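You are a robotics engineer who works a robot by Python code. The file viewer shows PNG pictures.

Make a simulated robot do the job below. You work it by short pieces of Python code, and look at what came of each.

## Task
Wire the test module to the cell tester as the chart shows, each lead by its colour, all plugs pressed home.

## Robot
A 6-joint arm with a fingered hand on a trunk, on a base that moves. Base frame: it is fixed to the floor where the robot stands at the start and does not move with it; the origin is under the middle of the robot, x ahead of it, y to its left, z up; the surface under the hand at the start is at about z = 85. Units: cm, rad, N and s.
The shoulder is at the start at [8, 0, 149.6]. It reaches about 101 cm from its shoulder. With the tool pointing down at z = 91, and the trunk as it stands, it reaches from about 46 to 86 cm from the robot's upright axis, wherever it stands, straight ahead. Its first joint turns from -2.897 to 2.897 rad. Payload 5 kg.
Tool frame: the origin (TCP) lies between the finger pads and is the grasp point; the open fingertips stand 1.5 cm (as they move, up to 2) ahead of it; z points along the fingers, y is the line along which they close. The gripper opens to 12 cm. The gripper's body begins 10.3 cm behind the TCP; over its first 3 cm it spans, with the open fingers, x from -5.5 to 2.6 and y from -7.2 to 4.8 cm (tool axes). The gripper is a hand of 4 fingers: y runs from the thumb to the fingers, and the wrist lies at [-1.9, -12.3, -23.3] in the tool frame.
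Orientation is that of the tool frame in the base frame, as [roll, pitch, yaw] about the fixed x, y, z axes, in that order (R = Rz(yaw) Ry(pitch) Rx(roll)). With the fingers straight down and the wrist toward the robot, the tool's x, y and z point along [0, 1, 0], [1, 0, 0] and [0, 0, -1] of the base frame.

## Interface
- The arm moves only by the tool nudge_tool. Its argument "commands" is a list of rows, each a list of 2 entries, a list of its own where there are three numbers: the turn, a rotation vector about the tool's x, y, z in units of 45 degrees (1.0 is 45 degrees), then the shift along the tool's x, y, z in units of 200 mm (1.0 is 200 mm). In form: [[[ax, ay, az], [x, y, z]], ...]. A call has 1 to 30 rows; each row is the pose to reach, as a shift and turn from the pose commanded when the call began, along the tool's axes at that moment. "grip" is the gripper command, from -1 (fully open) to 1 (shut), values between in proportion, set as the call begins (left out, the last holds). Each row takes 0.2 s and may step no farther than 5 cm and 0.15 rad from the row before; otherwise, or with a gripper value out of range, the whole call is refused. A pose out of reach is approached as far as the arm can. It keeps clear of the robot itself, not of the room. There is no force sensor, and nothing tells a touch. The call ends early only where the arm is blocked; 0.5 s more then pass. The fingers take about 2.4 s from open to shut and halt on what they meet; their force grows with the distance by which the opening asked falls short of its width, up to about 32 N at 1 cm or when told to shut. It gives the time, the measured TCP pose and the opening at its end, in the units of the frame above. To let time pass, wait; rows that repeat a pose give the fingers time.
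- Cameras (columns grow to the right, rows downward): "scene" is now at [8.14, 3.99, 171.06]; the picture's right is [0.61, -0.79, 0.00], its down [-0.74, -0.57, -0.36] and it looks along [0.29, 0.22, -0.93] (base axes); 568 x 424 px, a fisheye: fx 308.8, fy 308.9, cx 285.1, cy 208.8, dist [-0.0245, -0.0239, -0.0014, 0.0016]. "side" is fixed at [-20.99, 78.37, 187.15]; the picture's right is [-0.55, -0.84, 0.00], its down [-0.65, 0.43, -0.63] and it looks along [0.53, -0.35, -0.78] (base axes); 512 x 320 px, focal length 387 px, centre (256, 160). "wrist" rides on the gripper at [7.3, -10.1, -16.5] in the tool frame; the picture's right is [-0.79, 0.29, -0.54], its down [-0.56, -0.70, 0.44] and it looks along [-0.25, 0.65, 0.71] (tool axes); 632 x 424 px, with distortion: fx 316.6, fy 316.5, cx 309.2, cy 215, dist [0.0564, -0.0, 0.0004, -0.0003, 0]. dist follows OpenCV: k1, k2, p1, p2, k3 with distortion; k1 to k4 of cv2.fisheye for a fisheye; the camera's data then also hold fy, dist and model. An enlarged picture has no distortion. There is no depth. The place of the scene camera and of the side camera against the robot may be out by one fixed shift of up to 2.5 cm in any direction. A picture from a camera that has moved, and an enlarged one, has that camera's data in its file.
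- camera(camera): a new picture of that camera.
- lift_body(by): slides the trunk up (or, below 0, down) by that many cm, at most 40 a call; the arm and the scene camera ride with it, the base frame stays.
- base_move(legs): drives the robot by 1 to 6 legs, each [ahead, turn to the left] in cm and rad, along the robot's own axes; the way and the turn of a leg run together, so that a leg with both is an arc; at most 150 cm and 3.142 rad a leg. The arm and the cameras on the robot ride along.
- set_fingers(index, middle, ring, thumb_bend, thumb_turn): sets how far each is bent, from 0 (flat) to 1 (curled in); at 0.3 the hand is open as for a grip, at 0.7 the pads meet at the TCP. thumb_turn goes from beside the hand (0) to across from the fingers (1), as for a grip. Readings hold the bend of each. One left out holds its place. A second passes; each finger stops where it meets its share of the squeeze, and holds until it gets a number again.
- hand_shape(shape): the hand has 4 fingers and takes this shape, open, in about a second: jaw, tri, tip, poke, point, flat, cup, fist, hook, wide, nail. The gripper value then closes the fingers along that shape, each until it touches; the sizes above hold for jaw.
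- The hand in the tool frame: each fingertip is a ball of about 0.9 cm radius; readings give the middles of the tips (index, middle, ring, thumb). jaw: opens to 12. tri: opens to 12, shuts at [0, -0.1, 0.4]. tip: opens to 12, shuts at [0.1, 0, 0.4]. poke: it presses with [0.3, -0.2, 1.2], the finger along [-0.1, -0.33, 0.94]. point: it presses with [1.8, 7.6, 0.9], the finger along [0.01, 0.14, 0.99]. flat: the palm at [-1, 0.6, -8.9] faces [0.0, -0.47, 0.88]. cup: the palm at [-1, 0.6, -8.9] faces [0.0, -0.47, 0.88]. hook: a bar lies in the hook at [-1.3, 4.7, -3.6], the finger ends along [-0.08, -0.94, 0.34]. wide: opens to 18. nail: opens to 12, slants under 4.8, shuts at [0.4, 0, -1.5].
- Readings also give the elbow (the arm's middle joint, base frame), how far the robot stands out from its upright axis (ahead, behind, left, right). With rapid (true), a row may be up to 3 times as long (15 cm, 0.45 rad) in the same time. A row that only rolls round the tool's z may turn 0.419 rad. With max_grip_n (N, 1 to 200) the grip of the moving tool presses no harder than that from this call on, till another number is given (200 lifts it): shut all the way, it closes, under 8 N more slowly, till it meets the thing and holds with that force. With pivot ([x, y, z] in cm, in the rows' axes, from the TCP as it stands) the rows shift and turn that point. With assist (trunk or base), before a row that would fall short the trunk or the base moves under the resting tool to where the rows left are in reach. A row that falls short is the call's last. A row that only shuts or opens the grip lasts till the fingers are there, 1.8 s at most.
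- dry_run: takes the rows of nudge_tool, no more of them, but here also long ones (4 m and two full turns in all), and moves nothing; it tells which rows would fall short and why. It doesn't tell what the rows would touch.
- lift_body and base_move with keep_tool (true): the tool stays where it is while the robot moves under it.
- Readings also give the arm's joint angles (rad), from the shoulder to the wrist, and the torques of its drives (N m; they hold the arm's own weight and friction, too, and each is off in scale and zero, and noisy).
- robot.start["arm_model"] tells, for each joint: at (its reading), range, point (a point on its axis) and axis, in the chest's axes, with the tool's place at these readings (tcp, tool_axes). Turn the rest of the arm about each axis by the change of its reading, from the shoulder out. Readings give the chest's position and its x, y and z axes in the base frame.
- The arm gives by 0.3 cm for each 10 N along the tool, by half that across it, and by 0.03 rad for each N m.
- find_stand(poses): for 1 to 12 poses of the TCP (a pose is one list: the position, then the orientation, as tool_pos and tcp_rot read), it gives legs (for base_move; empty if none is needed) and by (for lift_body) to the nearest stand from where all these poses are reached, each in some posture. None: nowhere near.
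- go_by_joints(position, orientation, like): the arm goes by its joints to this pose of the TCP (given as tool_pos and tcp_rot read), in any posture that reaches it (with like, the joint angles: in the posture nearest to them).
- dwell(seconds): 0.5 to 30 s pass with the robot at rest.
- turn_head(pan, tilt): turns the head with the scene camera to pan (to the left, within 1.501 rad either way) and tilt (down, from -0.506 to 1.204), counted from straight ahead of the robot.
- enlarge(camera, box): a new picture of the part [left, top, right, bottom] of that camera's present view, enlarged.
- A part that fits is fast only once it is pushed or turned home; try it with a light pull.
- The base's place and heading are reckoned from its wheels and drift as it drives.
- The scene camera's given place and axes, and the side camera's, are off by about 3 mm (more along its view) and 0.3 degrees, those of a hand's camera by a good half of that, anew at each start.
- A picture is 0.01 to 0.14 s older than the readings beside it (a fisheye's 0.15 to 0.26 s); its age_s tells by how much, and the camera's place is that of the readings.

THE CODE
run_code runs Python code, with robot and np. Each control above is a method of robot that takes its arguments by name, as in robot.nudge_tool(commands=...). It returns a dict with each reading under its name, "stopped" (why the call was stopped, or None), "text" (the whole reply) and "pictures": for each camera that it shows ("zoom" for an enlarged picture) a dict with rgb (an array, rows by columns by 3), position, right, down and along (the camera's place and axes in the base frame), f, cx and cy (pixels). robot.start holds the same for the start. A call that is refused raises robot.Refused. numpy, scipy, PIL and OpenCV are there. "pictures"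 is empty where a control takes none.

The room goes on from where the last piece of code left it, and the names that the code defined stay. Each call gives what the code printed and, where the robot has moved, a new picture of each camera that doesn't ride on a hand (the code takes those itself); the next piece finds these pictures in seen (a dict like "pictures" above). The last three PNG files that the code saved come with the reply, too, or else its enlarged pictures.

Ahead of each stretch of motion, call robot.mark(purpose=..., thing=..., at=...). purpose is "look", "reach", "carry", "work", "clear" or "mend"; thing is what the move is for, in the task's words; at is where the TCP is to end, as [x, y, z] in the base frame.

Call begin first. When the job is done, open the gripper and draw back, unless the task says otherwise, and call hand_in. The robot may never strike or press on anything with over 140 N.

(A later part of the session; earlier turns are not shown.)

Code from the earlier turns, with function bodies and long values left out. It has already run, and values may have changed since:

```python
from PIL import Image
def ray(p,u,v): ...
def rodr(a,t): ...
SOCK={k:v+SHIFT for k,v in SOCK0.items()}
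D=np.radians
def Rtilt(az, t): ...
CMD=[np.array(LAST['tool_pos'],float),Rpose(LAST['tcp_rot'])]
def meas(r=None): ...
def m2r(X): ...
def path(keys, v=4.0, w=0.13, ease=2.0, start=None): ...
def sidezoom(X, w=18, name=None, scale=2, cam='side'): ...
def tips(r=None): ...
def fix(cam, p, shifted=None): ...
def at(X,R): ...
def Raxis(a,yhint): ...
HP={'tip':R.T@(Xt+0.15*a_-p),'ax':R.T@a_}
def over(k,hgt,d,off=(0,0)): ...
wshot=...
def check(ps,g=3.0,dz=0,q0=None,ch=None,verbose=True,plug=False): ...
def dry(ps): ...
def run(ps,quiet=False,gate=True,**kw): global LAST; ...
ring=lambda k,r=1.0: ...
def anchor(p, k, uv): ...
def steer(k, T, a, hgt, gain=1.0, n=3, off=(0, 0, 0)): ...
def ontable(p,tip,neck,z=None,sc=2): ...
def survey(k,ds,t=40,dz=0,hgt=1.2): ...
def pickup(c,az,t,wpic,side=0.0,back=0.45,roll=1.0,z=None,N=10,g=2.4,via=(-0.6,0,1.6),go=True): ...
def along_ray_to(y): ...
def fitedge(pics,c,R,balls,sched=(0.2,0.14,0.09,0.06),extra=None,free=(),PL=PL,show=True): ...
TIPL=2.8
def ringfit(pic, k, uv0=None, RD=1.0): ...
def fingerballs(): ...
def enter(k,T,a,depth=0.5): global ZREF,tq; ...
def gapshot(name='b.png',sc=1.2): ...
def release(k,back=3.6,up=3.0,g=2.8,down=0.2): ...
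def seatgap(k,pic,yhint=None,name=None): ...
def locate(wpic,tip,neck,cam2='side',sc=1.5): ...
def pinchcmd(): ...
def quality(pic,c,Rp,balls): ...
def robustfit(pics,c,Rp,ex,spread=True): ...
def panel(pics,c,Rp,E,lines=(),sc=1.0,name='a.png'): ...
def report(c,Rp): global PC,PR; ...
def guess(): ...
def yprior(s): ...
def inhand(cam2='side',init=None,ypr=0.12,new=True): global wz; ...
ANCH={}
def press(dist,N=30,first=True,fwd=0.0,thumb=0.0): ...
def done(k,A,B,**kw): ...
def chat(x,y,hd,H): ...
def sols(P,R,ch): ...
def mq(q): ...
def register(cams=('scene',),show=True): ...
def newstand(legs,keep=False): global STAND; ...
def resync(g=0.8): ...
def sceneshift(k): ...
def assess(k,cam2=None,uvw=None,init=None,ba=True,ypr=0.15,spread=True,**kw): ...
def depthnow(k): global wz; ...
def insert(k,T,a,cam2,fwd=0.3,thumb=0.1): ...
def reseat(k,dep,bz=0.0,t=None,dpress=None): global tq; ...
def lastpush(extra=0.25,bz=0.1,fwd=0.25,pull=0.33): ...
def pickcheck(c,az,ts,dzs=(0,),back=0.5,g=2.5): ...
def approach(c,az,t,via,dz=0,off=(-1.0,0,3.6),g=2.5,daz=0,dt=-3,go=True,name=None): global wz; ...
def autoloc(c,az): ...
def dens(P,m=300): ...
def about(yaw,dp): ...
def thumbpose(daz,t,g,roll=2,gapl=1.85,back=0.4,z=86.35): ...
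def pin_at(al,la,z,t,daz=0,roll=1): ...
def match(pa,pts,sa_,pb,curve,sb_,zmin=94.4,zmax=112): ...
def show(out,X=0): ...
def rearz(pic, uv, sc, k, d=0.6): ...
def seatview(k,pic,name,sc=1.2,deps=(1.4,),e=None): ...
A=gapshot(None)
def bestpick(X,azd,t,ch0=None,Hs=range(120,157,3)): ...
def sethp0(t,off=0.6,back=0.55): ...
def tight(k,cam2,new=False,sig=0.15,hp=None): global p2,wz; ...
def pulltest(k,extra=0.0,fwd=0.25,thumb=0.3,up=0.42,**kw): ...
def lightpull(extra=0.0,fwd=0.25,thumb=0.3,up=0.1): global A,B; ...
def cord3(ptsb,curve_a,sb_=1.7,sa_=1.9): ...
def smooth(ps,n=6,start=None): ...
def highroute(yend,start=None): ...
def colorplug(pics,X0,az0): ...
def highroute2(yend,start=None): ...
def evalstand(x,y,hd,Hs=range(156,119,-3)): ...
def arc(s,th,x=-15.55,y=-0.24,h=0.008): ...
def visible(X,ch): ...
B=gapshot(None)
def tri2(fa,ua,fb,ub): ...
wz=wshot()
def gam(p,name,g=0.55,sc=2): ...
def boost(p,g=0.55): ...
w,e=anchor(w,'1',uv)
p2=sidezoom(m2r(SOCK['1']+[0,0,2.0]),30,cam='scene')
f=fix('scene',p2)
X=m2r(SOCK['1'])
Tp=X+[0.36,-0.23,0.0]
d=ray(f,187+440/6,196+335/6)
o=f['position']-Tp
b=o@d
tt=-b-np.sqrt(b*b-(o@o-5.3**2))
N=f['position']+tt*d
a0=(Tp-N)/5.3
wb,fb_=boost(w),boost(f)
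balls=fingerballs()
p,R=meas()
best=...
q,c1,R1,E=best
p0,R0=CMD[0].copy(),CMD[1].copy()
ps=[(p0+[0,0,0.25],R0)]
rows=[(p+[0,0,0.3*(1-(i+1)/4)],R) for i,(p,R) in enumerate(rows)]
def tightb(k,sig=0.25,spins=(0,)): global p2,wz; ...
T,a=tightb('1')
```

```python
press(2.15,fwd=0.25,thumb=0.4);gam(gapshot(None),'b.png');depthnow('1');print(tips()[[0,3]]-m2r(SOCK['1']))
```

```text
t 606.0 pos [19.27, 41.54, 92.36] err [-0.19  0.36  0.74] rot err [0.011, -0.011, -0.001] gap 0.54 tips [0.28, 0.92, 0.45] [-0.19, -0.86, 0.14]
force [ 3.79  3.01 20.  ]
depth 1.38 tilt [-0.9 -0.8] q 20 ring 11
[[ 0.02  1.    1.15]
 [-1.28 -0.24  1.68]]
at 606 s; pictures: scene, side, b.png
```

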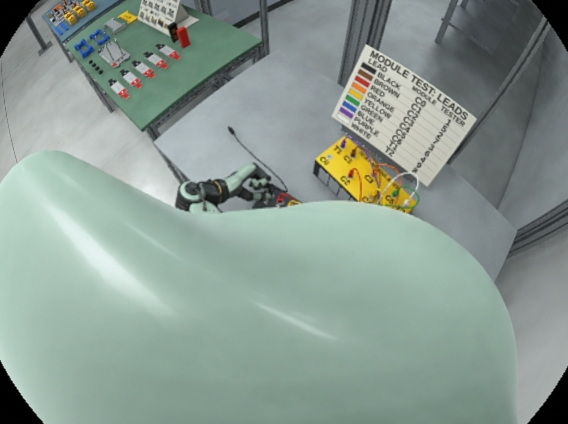

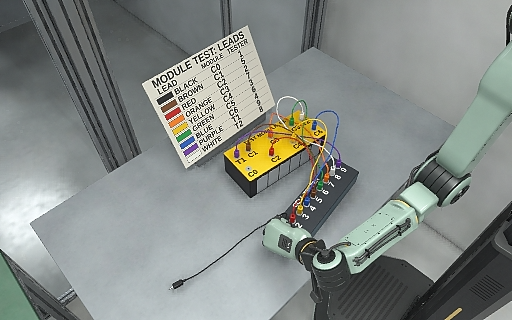

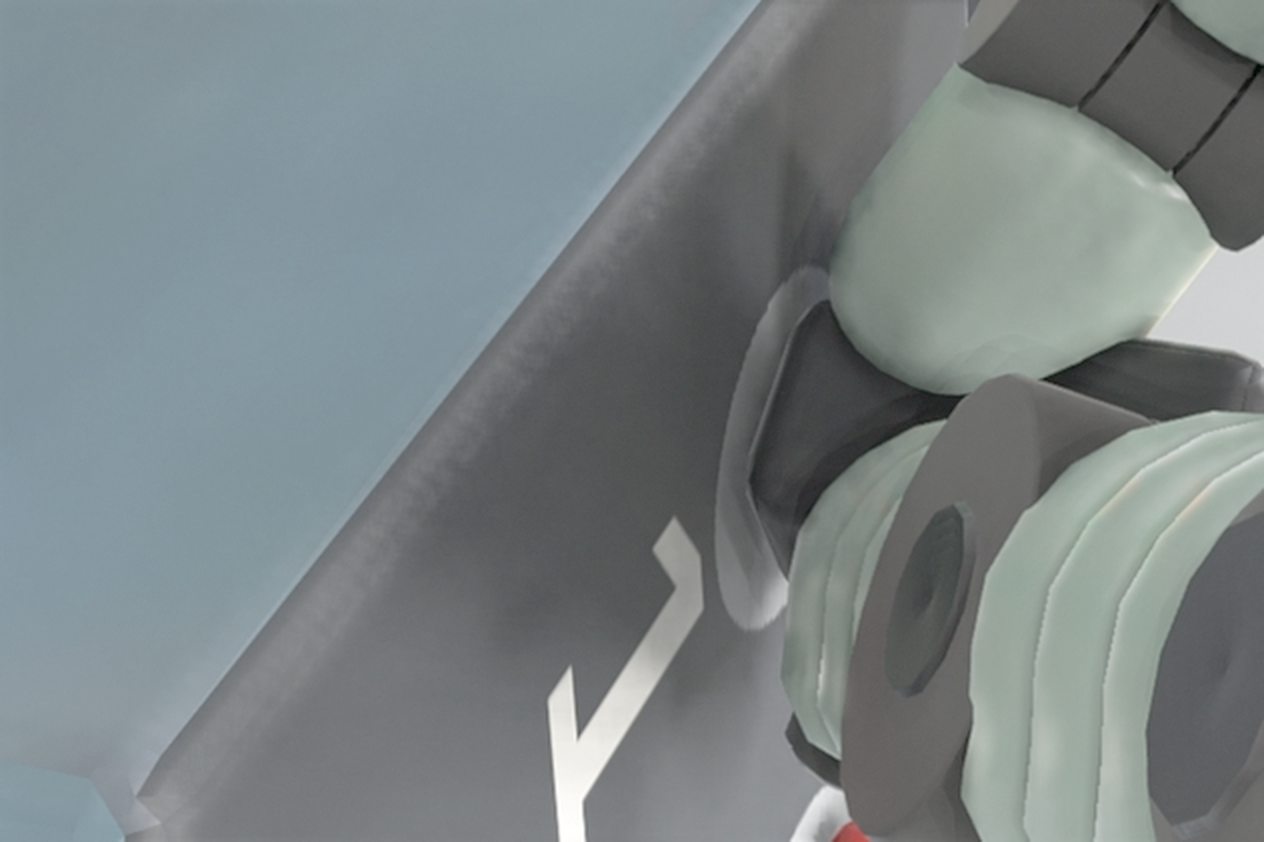

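```python
lightpull(0.0,fwd=0.25,thumb=0.35,up=0.3)
Image.fromarray(np.hstack([boost(p)['rgb'][80:350,250:500] for p in (A,B)])).resize((1100,594),Image.LANCZOS).save('b.png')
```

```text
t 606.8 pos [19.52, 41.56, 92.56] err [-0.03 -0.04 -0.1 ] rot err [-0.0, -0.001, 0.001] gap 0.53 tips [0.28, 0.92, 0.45] [-0.04, -1.01, 0.22]
force [-0.29  1.22 -3.3 ]
tool rose 0.20
at 607 s; pictures: scene, side, b.png
```

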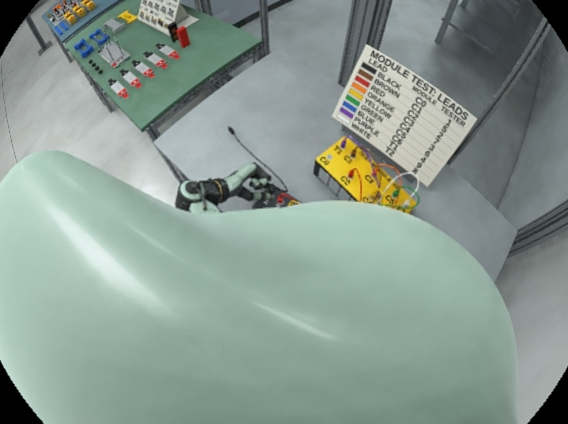

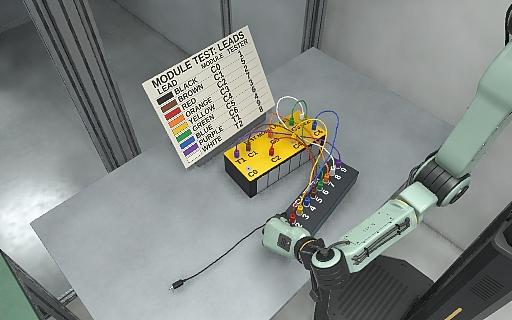

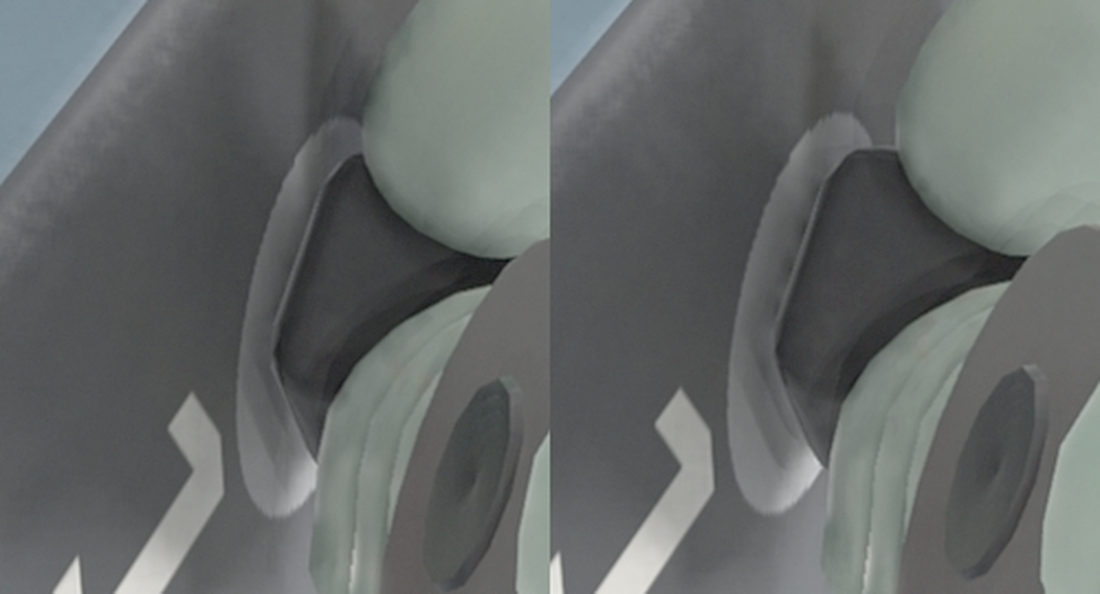

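```python
release('1',down=0.4)
z_=sidezoom(m2r((SOCK['1']*0.7+SOCK['2']*0.3)+[0,0,0.6]),62,None,cam='wrist');gam(z_,'b.png',0.6)
seatgap('1',boost(z_),name='a.png');seatgap('2',boost(z_,0.8))
pr=sidezoom(np.array([24,72,85.6]),30,'c.png',cam='side')
```

```text
t 608.5 pos [17.27, 44.33, 95.25] err [ 0.09  0.02 -0.01] rot err [-0.0, -0.001, 0.001] gap 2.58 tips [0.15, 2.28, 0.44] [-0.01, -2.42, 0.39]
1 gap 0.047 good pts 71 ring score 21 tilt [-2.4 -0.4]
2 gap 0.048 good pts 60 ring score 21 tilt [-0.7 -0.4]
at 608 s; pictures: scene, side, b.png, a.png, c.png
```

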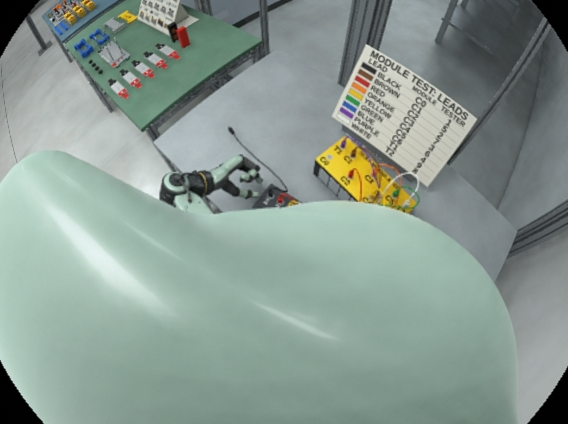

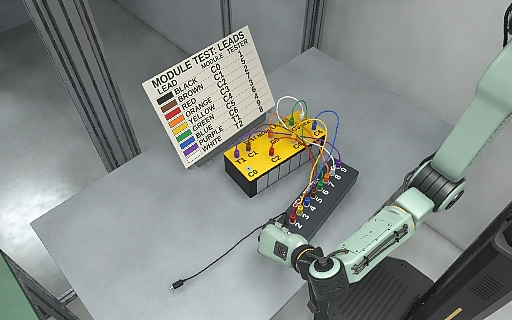

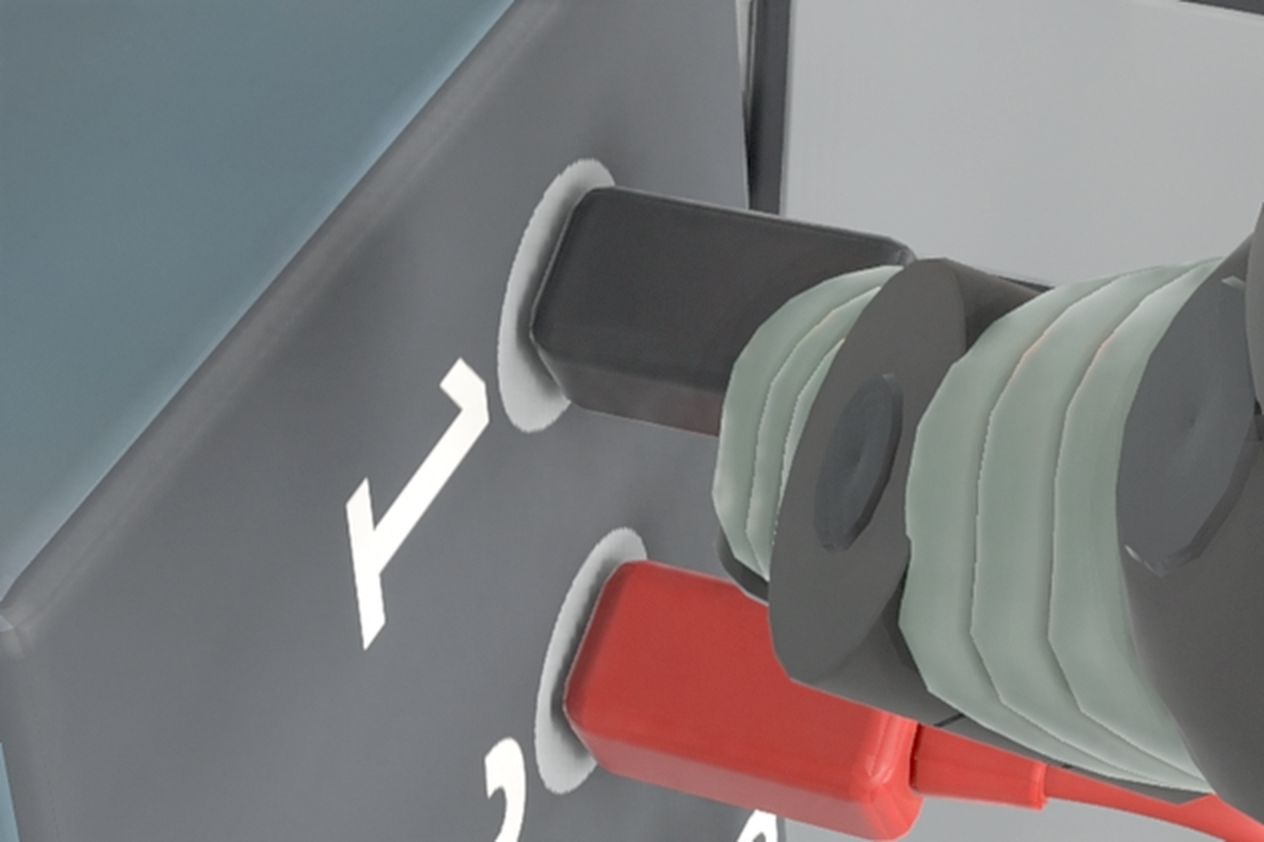

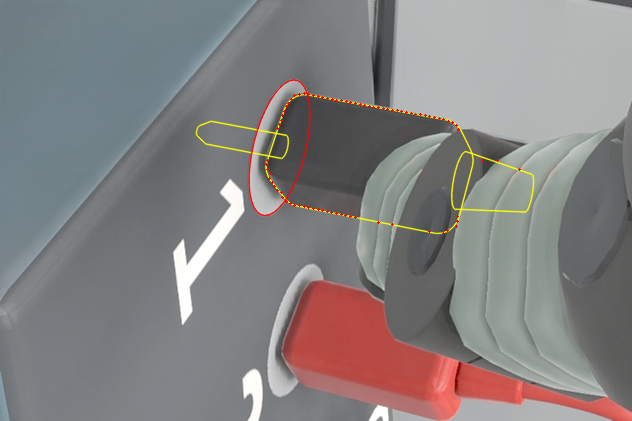

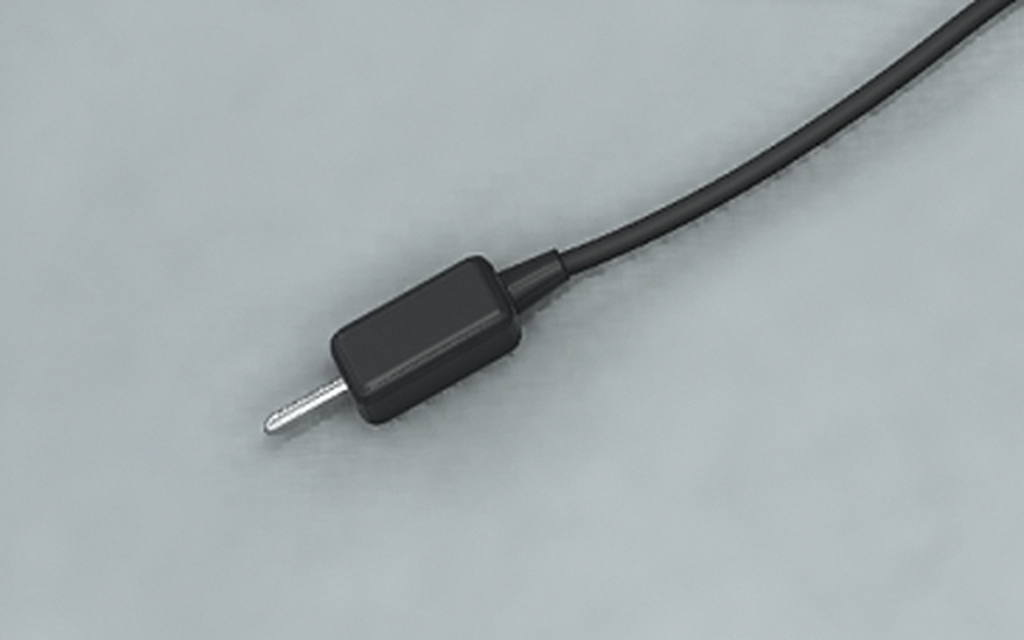

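```python
resync();c,az=ontable(fix('side',pr),(264,430),(561,263))
pickcheck(c,az,(38,40,42,44),dzs=(0,-2,-4,-6,-8))
survey('C0',(-45,-52,-58,-64),t=37);survey('C0',(-52,),t=37,dz=-6)
```

```text
centre [24.63 72.74 85.58] az 88.6 len 5.15
t 38 [(0, 0.4), (-2, 0.52), (-4, 0.51), (-6, 0.5), (-8, 0.49)] {}
t 40 [(0, 0.41), (-2, 0.52), (-4, 0.5), (-6, 0.49), (-8, 0.48)] {}
t 42 [(0, 0.4), (-2, 0.52), (-4, 0.5), (-6, 0.49), (-8, 0.48)] {}
t 44 [(0, 0.39), (-2, 0.51), (-4, 0.5), (-6, 0.48), (-8, 0.47)] {}
-45 q [-0.88  0.12  0.    1.58 -0.99 -1.26  0.1 ] m 0.74 elbow 13.5 side tip/neck -1.7 -1.3 scene 0.0 1.0 {}
-52 q [-0.9   0.18  0.    1.49 -1.03 -1.36  0.19] m 0.64 elbow 15.0 side tip/neck -3.0 -0.8 scene 0.1 1.0 {}
-58 q [-0.9   0.24  0.    1.41 -1.05 -1.45  0.26] m 0.56 elbow 16.4 side tip/neck -3.2 -0.6 scene 0.2 1.0 {}
-64 q [-0.9   0.3   0.    1.32 -1.06 -1.52  0.34] m 0.48 elbow 17.9 side tip/neck -2.4 -0.4 scene 0.3 1.0 {'plugs': (2.9, 'index0/T1')}
-52 q [-0.9   0.2   0.    1.65 -1.01 -1.46  0.04] m 0.55 elbow 15.3 side tip/neck -3.0 -0.8 scene 0.2 1.0 {}
at 608 s; pictures: none, as the robot has not moved
```

```python
via=[(np.array([15.5,50.5,101.5]),Rtilt(D(122),D(-30))),(np.array([20,62,99.]),Rtilt(D(102),D(10)))]
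c,az=approach(c,az,D(40),via,dz=0,off=(-1,0.5,3.5),name='black lead, free plug')
```

```text
14 rows; margin (0.19, 5.0, 2.0) elbow x 9.4 max dq 0.24 q end [-1.15  0.42  0.    0.89 -0.85 -0.77  2.08] {'tester': (4.4, 'thumb0', 0), 'table': (3.3, 'index0', 13), 'plugs': (3.4, 'thumb0/1', 0)}
t 611.9 pos [24.13, 71.38, 89.54] err [-0.01 -0.09  0.15] rot err [0.0, 0.002, -0.002] gap 2.34 tips [0.05, 2.23, 0.52] [-0.01, -2.15, 0.36]
plug at [24.47 72.89 85.58] az 88.3 q 75 moved [-0.16  0.15 -0.  ]
at 612 s; pictures: scene, side, a.png
```

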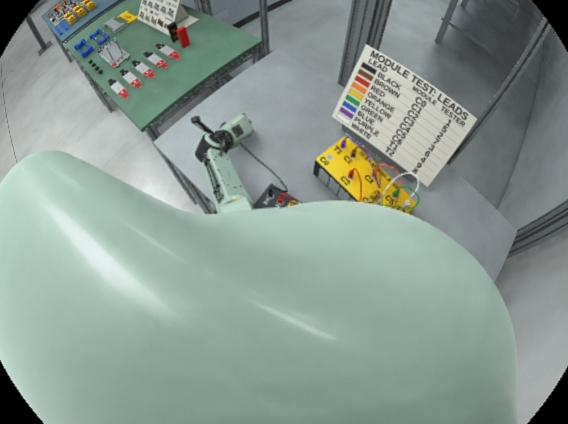

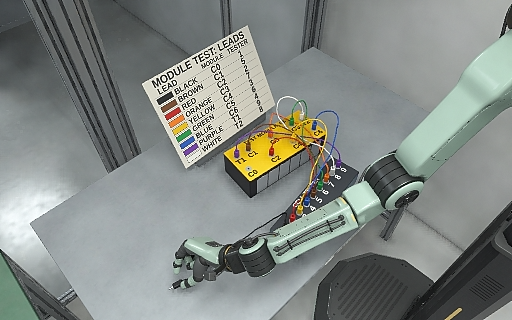

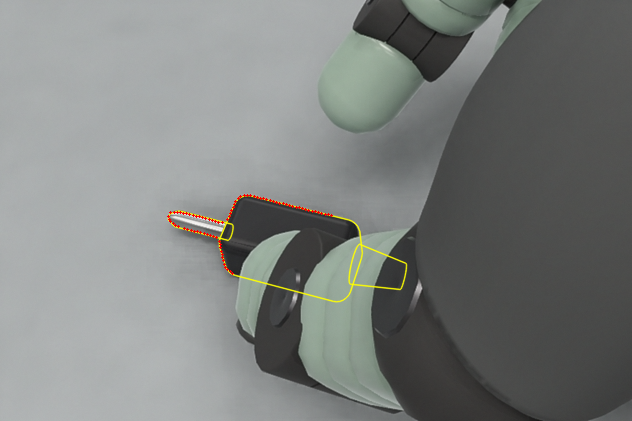

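```python
pickup(c,az+D(1),D(40),wz,back=0.6,roll=1.5,z=86.03,N=12,g=2.5)
sethp0(40);inhand(None);along_ray_to(-0.2)
```

```text
5 rows; margin (0.62, 3.0, 4.0) elbow x 16.2 max dq 0.08 q end [-1.14  0.48  0.    0.65 -1.07 -0.62  2.36] {'table': (0.3, 'thumb0', 4)}
t 613.3 pos [24.47, 72.07, 86.45] err [-0.03  0.04  0.11] rot err [0.007, -0.001, -0.005] gap 2.38 tips [0.05, 2.23, 0.52] [0.17, -2.06, 0.3]
tips [[26.72, 72.41, 86.15], [22.42, 72.43, 86.28]] aim [24.46 72.29 86.03]
t 614.8 pos [24.36, 72.1, 86.45] err [-0.14  0.07  0.11] rot err [0.007, -0.001, -0.005] gap 1.08 tips [0.28, 1.07, 0.46] [0.31, -1.68, 0.3]
edge fit: n [67] inliers 0.99 sd tip [0.05 0.04 0.09]
centre [24.41 73.14 85.18] elev -0.5
t_eff 40.8 skew -4.9 pinch in plug [-0.55 -0.47 -1.13] tip [ 2.08 -0.24  3.46]
tip [ 2.18 -0.44  3.08]
at 615 s; pictures: scene, side, a.png
```

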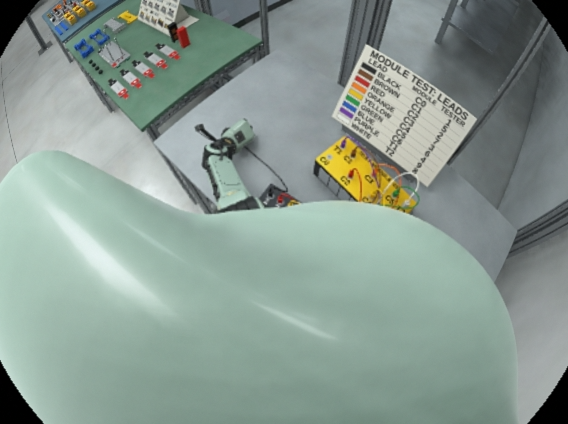

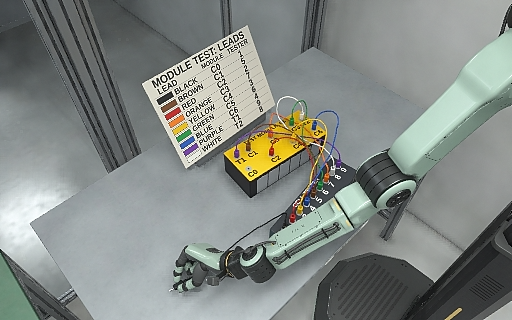

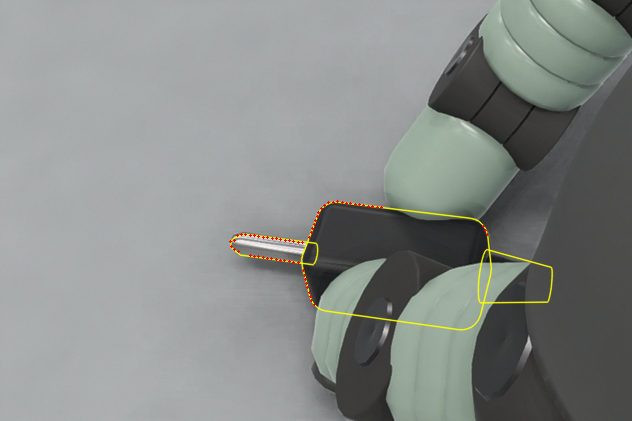

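```python
resync();dd=D(-55);HP['tip']=np.array([2.45,-0.15,2.9]);HP['ax']=np.array([np.cos(D(38)),0,np.sin(D(38))])
keys=[at([24.8,71,91],Rtilt(D(92),D(36))),at([28,64,104],Rtilt(D(110),D(-3))),at([35,52,113.5],Rtilt(D(124),D(-44))),over('C0',14,dd,off=(-0.8,1.5)),over('C0',5,dd)]
ps=path(keys,v=4.0,w=0.13);m,q=check(ps,1.0,plug=True)
if m>0.05:
    robot.mark(purpose='carry',thing='black plug to module socket C0',at=over('C0',0.3,dd)[0].tolist())
    run(ps,grip=1,max_grip_n=18);resync()
    _=sidezoom(m2r(SOCK['C0']+[-6,0,4]),70,'b.png',cam='scene');_=sidezoom(np.array([32,39,96.]),75,'c.png',cam='side')
    inhand('scene')
```

```text
21 rows; margin (0.27, 5.0, 12.0) elbow x 15.8 max dq 0.30 q end [-0.9   0.22  0.    1.57 -1.01 -1.47  0.13] {'table': (1.3, 'index0', 0), 'plugs': (5.3, 'index0/T1', 20), 'cord': (5.3, 'index0/purple', 20), 'pin': (0.8, 'table', 0)}
t 619.5 pos [41.29, 40.11, 103.05] err [ 0.26 -0.05 -0.2 ] rot err [-0.009, 0.002, -0.002] gap 1.07 tips [0.28, 1.07, 0.46] [0.32, -1.65, 0.24]
edge fit: n [71, 69] inliers 0.93 sd tip [0.03 0.01 0.01]
centre [ 41.34  39.38 102.27] elev -86.9
t_eff 37.0 skew -2.6 pinch in plug [-0.32  0.06 -0.54] tip [ 2.47 -0.49  2.66]
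at 620 s; pictures: scene, side, b.png, c.png, a.png
```

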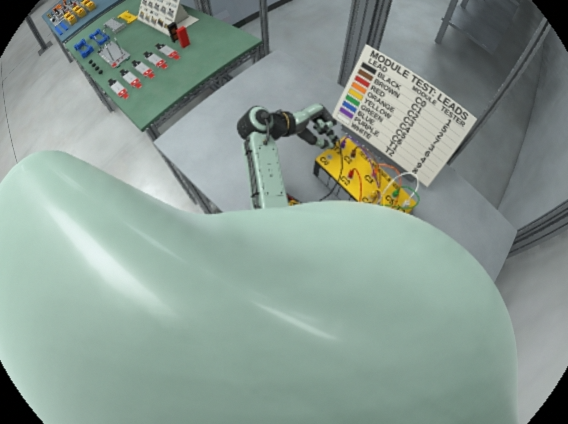

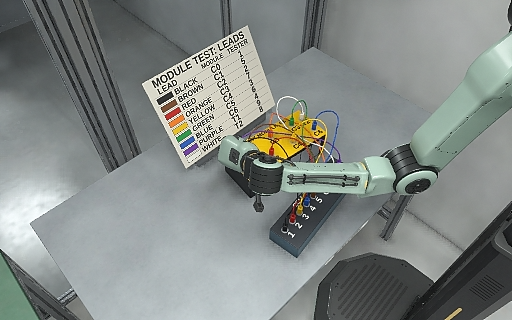

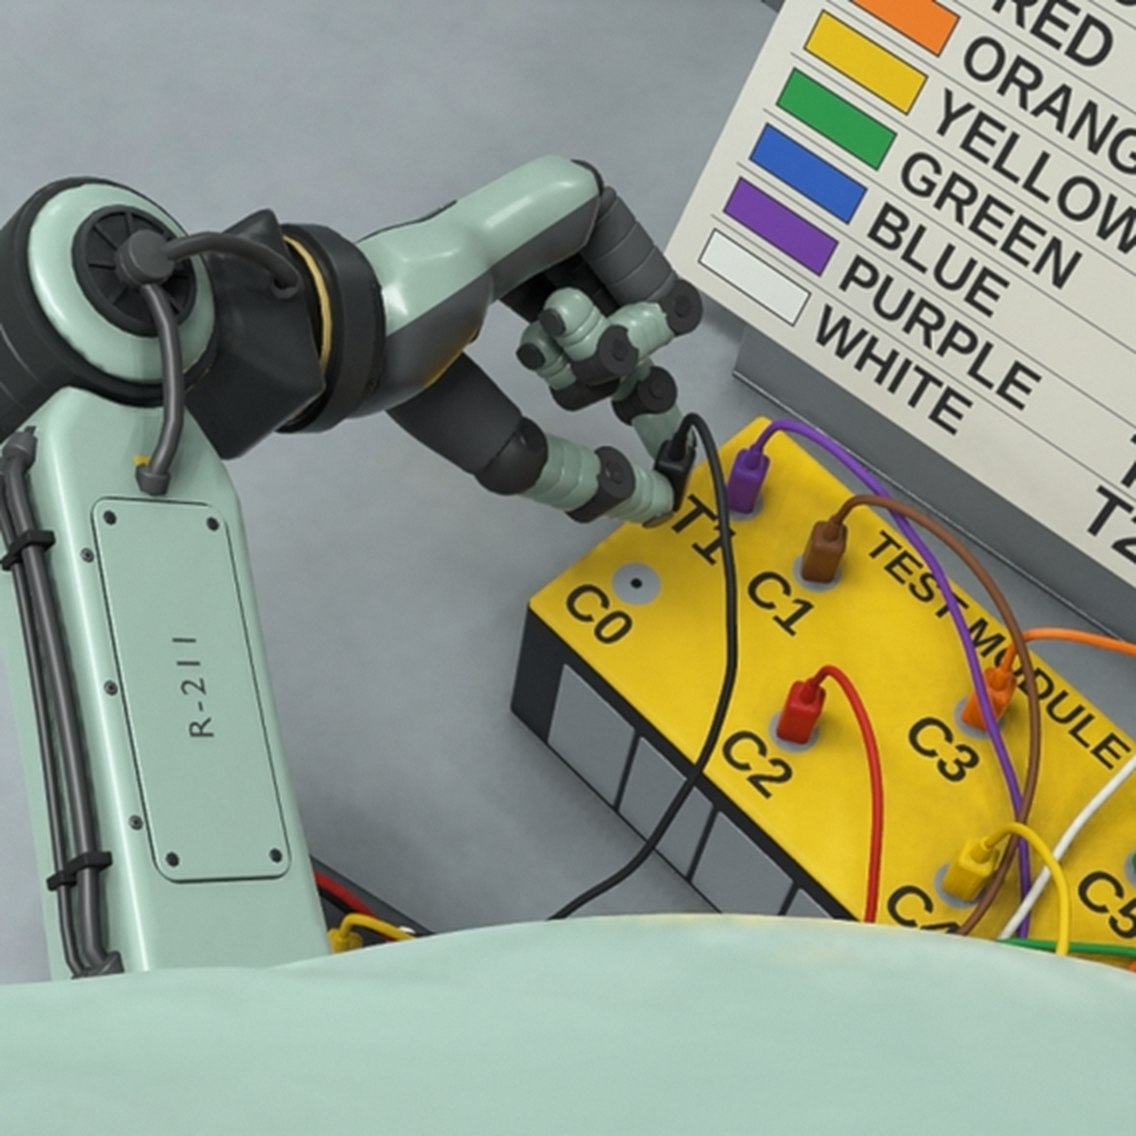

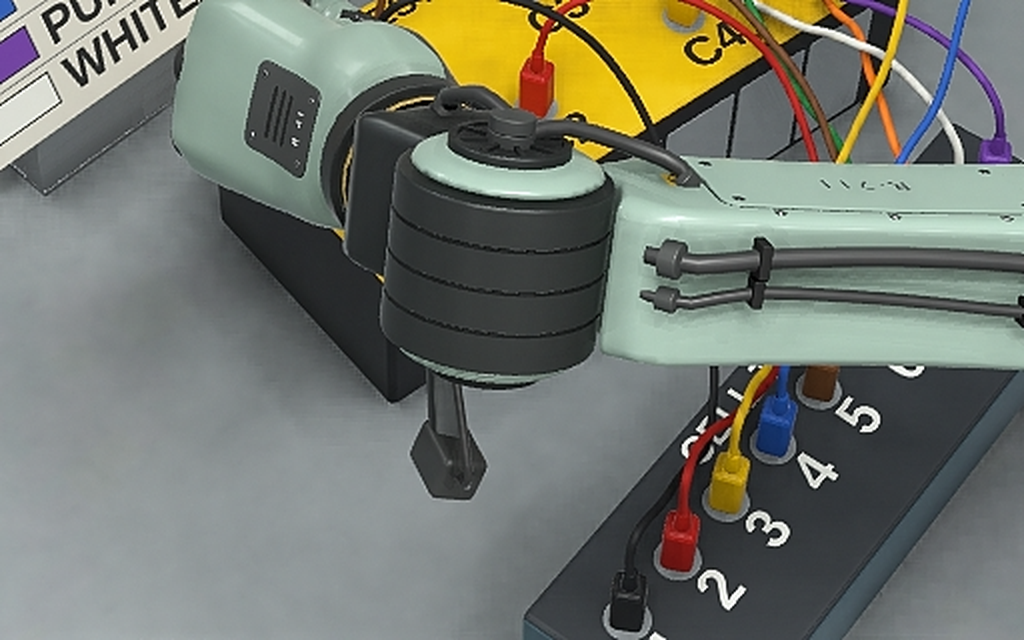

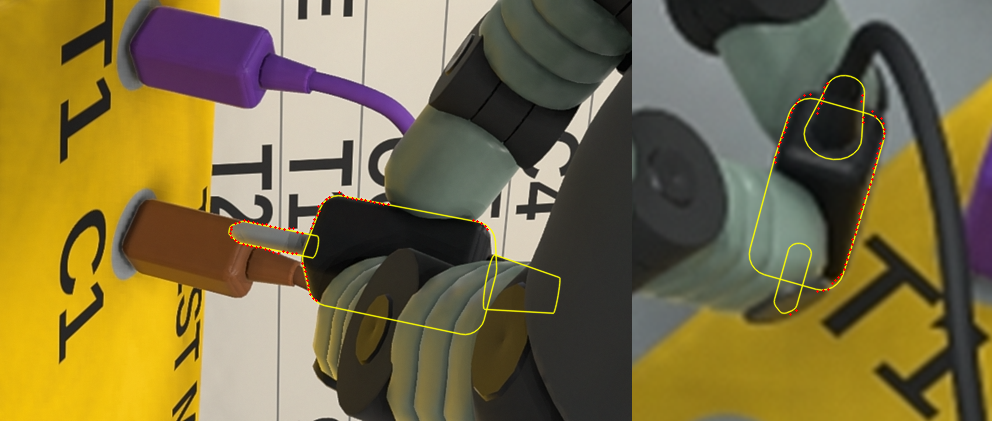

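```python
for k in ('T1','C1'): seatgap(k,sidezoom(m2r(SOCK[k]+[0,0,1]),53,None,cam='wrist'))
HP['tip']=HP['tip']+[0.05,0.2,0.15]
ps=path([over('C0',0.9,dd)],v=2.0);m,q=check(ps,1.0,plug=True)
run(ps);resync();T,a=tightb('C0')
ims=[]
for k in ('T1','C1'): ims.append(seatgap(k,sidezoom(m2r(SOCK[k]+[0,0,1]),53,None,cam='wrist')))
Image.fromarray(np.hstack(ims).astype(np.uint8)).save('b.png')
```

```text
T1 gap -0.053 good pts 97 ring score 21 tilt [0.2 0.6]
C1 gap 0.030 good pts 76 ring score 21 tilt [ 0.5 -0.6]
4 rows; margin (0.55, 5.0, 0.0) elbow x 15.3 max dq 0.06 q end [-0.91  0.2   0.    1.45 -1.08 -1.39  0.28] {'module': (3.5, 'index0', 3), 'plugs': (3.3, 'index0/T1', 3), 'cord': (4.0, 'index0/purple', 3), 'pin': (1.0, 'module', 3)}
t 620.8 pos [41.09, 40.28, 99.22] err [0.05 0.18 0.08] rot err [-0.001, 0.001, 0.001] gap 1.15 tips [0.28, 1.07, 0.46] [0.32, -1.65, 0.24]
105 [-0.09  0.04  1.1 ] [-1.4  0.2]
102 [-0.01 -0.01  1.09] [-0.3 -0.6]
99 [-0.05  0.01  1.1 ] [-0.3 -0.5]
103 [-0.07  0.02  1.1 ] [-0.9 -0.2]
101 [-0.11  0.04  1.1 ] [-1.8  0.1]
t_eff 36.0 skew -3.6 pinch in plug [-0.31  0.02 -0.72] tip [ 2.39 -0.48  2.76]
tip - socket [-0.09  0.04  1.1 ] [-1.4  0.2]
T1 gap 0.046 good pts 78 ring score 20 tilt [0.1 0.5]
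C1 gap -0.030 good pts 27 ring score 17 tilt [-1.9 -0.5]
at 621 s; pictures: scene, side, a.png, b.png
```

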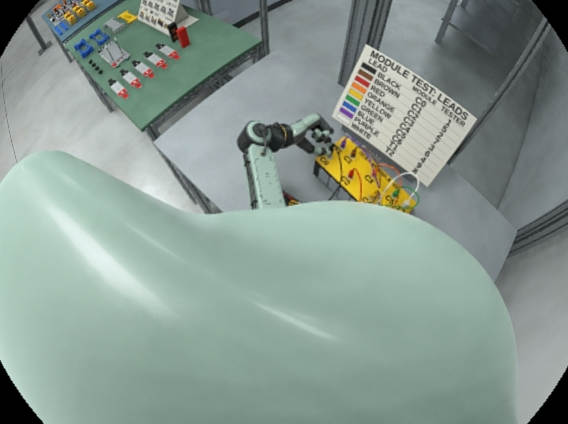

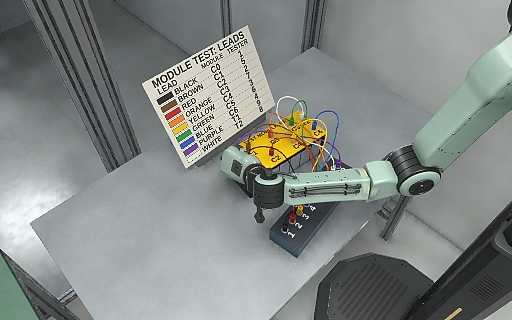

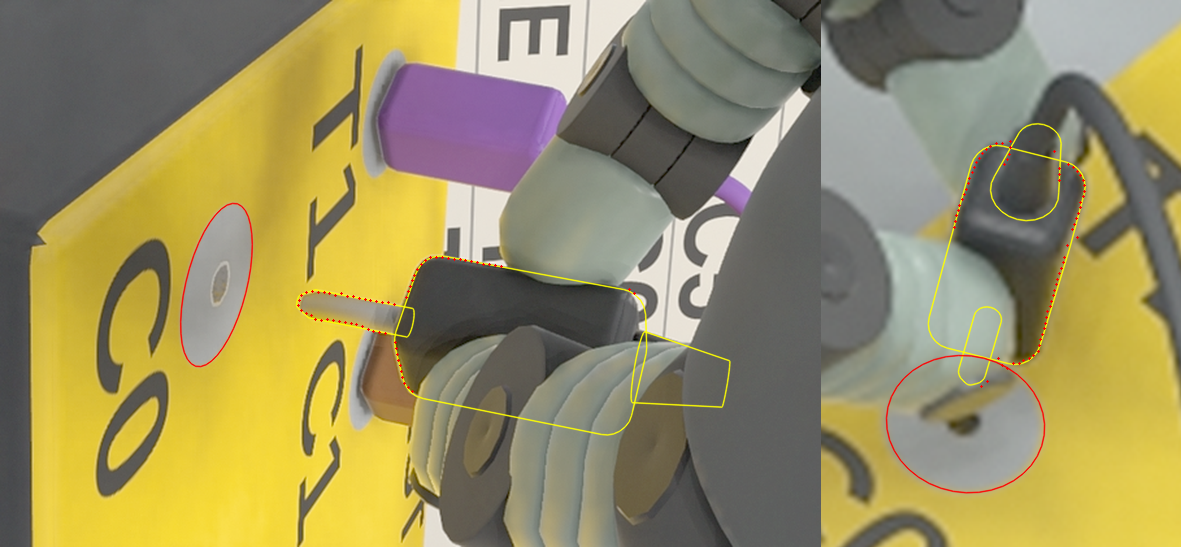

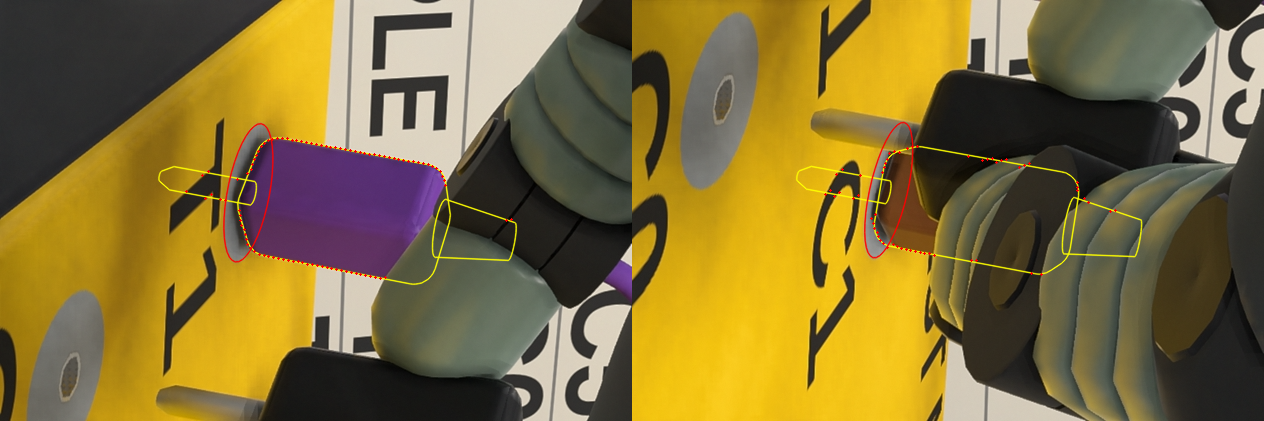

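```python
T=m2r(SOCK['C0'])+[-0.04,0.01,1.1];a=np.array([D(-0.6),D(-0.3),-1]);a/=np.linalg.norm(a)
run(steer('C0',T,a,0.28,gain=0.8,n=3));T,a=tightb('C0')
```

```text
t 622.0 pos [41.21, 40.2, 98.37] err [ 0.12 -0.02 -0.02] rot err [0.003, 0.003, 0.001] gap 1.15 tips [0.28, 1.07, 0.46] [0.32, -1.65, 0.24]
111 [-0.01  0.05  0.2 ] [-1.3  0.6]
107 [ 0.15 -0.04  0.18] [ 0.4 -0.6]
112 [0.03 0.03 0.2 ] [-0.4  0.3]
107 [0.05 0.02 0.2 ] [-0.1  0.2]
107 [0.01 0.04 0.2 ] [-0.9  0.6]
t_eff 36.7 skew -3.3 pinch in plug [-0.36  0.03 -0.63] tip [ 2.46 -0.47  2.74]
tip - socket [0.03 0.03 0.2 ] [-0.4  0.3]
at 622 s; pictures: scene, side, a.png
```

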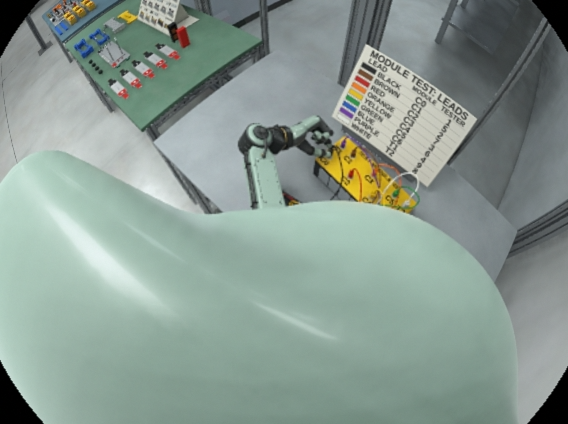

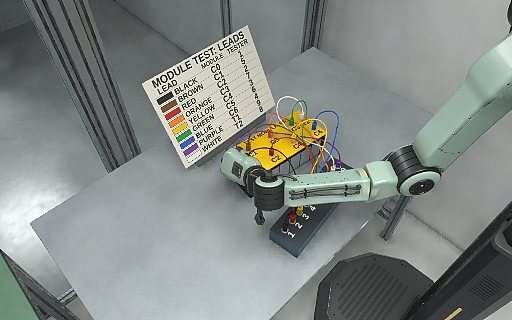

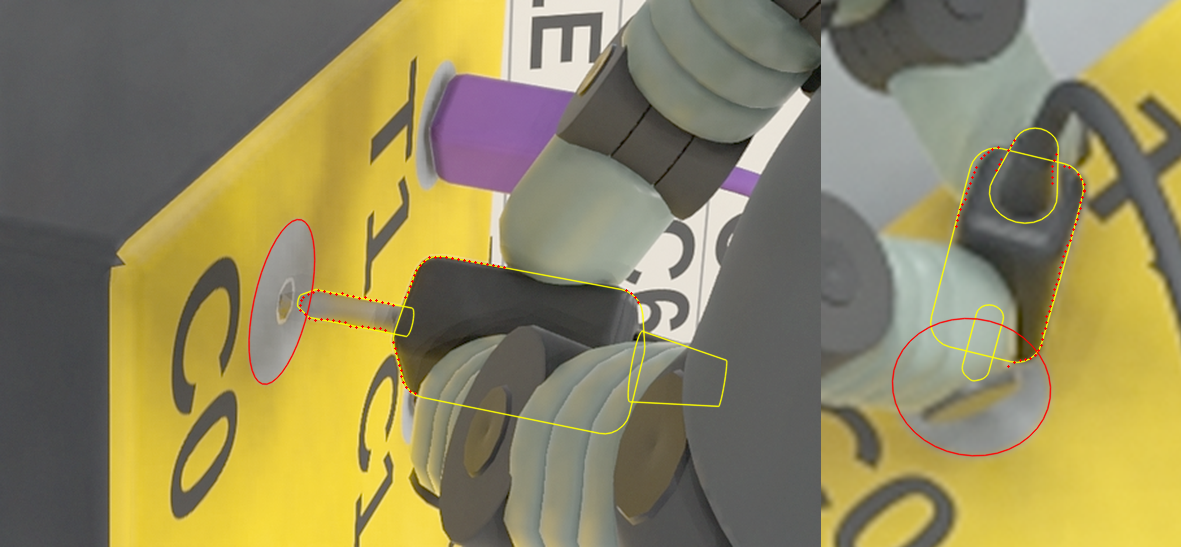

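```python
T=m2r(SOCK['C0'])+[0.06,0.0,0.2]
enter('C0',T,a,0.45);gam(gapshot(None),'b.png',0.7);depthnow('C0')
```

```text
t 623.6 pos [41.07, 40.22, 97.87] err [ 0.06 -0.01  0.14] rot err [0.0, 0.001, 0.0] gap 1.16 tips [0.28, 1.07, 0.46] [0.14, -1.7, 0.32]
force [-1.89  1.12  2.62]
depth 0.33 tilt [-3.1  0.2] q 62 ring 28
at 624 s; pictures: scene, side, b.png
```

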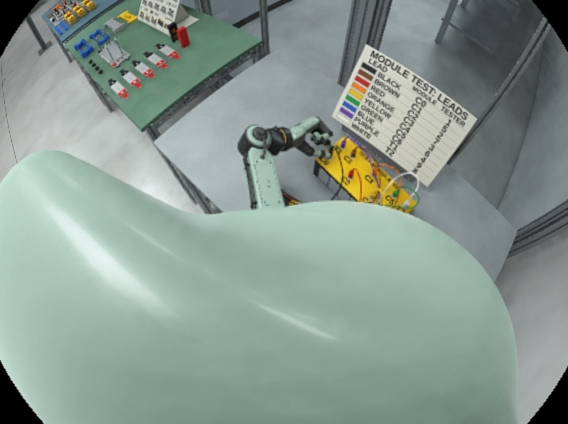

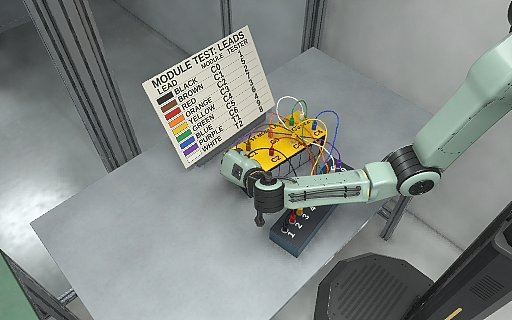

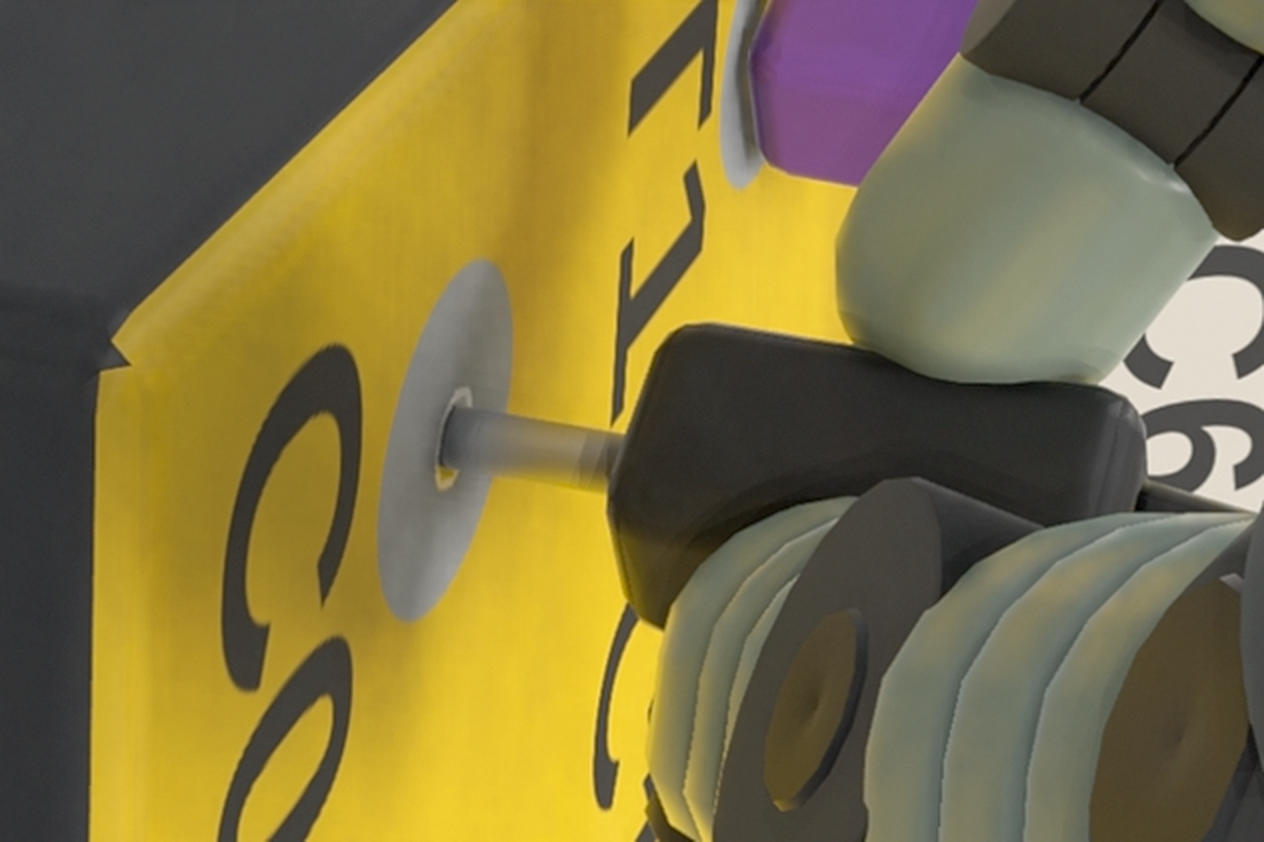

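```python
press(2.25,fwd=0.15,thumb=0.45);gam(gapshot(None),'b.png',0.7);depthnow('C0')
```

```text
t 625.6 pos [40.81, 40.16, 96.36] err [0.06 0.32 0.88] rot err [0.01, -0.009, 0.005] gap 0.87 tips [0.18, 1.26, 0.52] [-0.07, -1.28, 0.16]
force [ 2.02  2.27 18.64]
depth 1.39 tilt [-2.7  0.3] q 36 ring 14
at 626 s; pictures: scene, side, b.png
```

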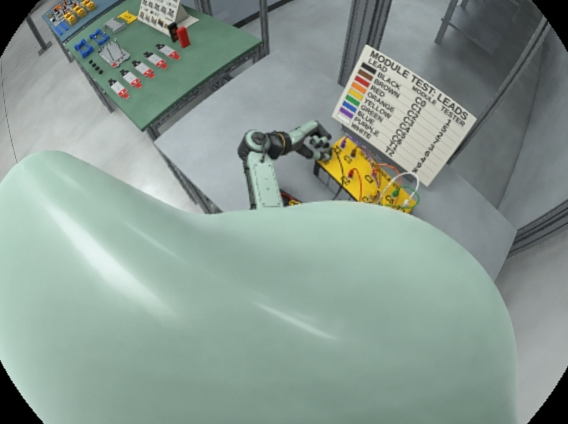

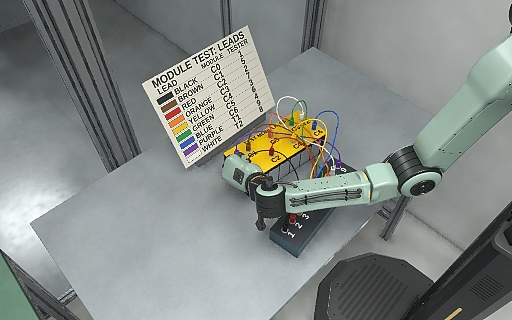

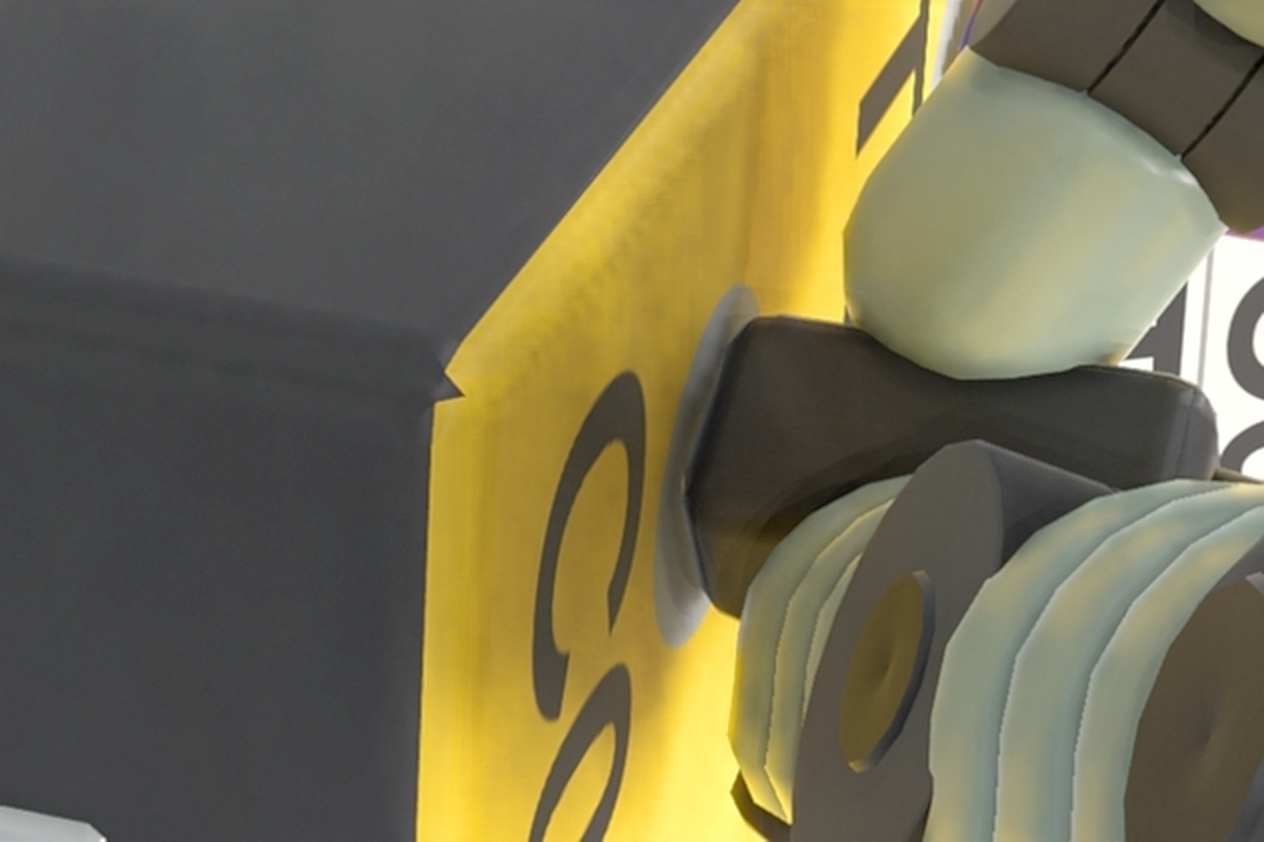

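```python
lightpull(0.0,fwd=0.2,thumb=0.35,up=0.3)
```

```text
t 626.6 pos [41.0, 40.19, 96.76] err [ 0.1  -0.02  0.1 ] rot err [0.002, -0.001, 0.001] gap 0.79 tips [0.61, 1.25, 0.55] [0.17, -1.42, 0.28]
force [-0.24 -1.35  1.72]
t 627.1 pos [40.99, 40.32, 96.57] err [ 0.09  0.11 -0.32] rot err [0.002, 0.002, 0.001] gap 0.79 tips [0.25, 0.99, 0.48] [-0.1, -1.36, 0.28]
force [-0.35  0.64 -6.96]
tool rose 0.21
at 627 s; pictures: scene, side, b.png
```

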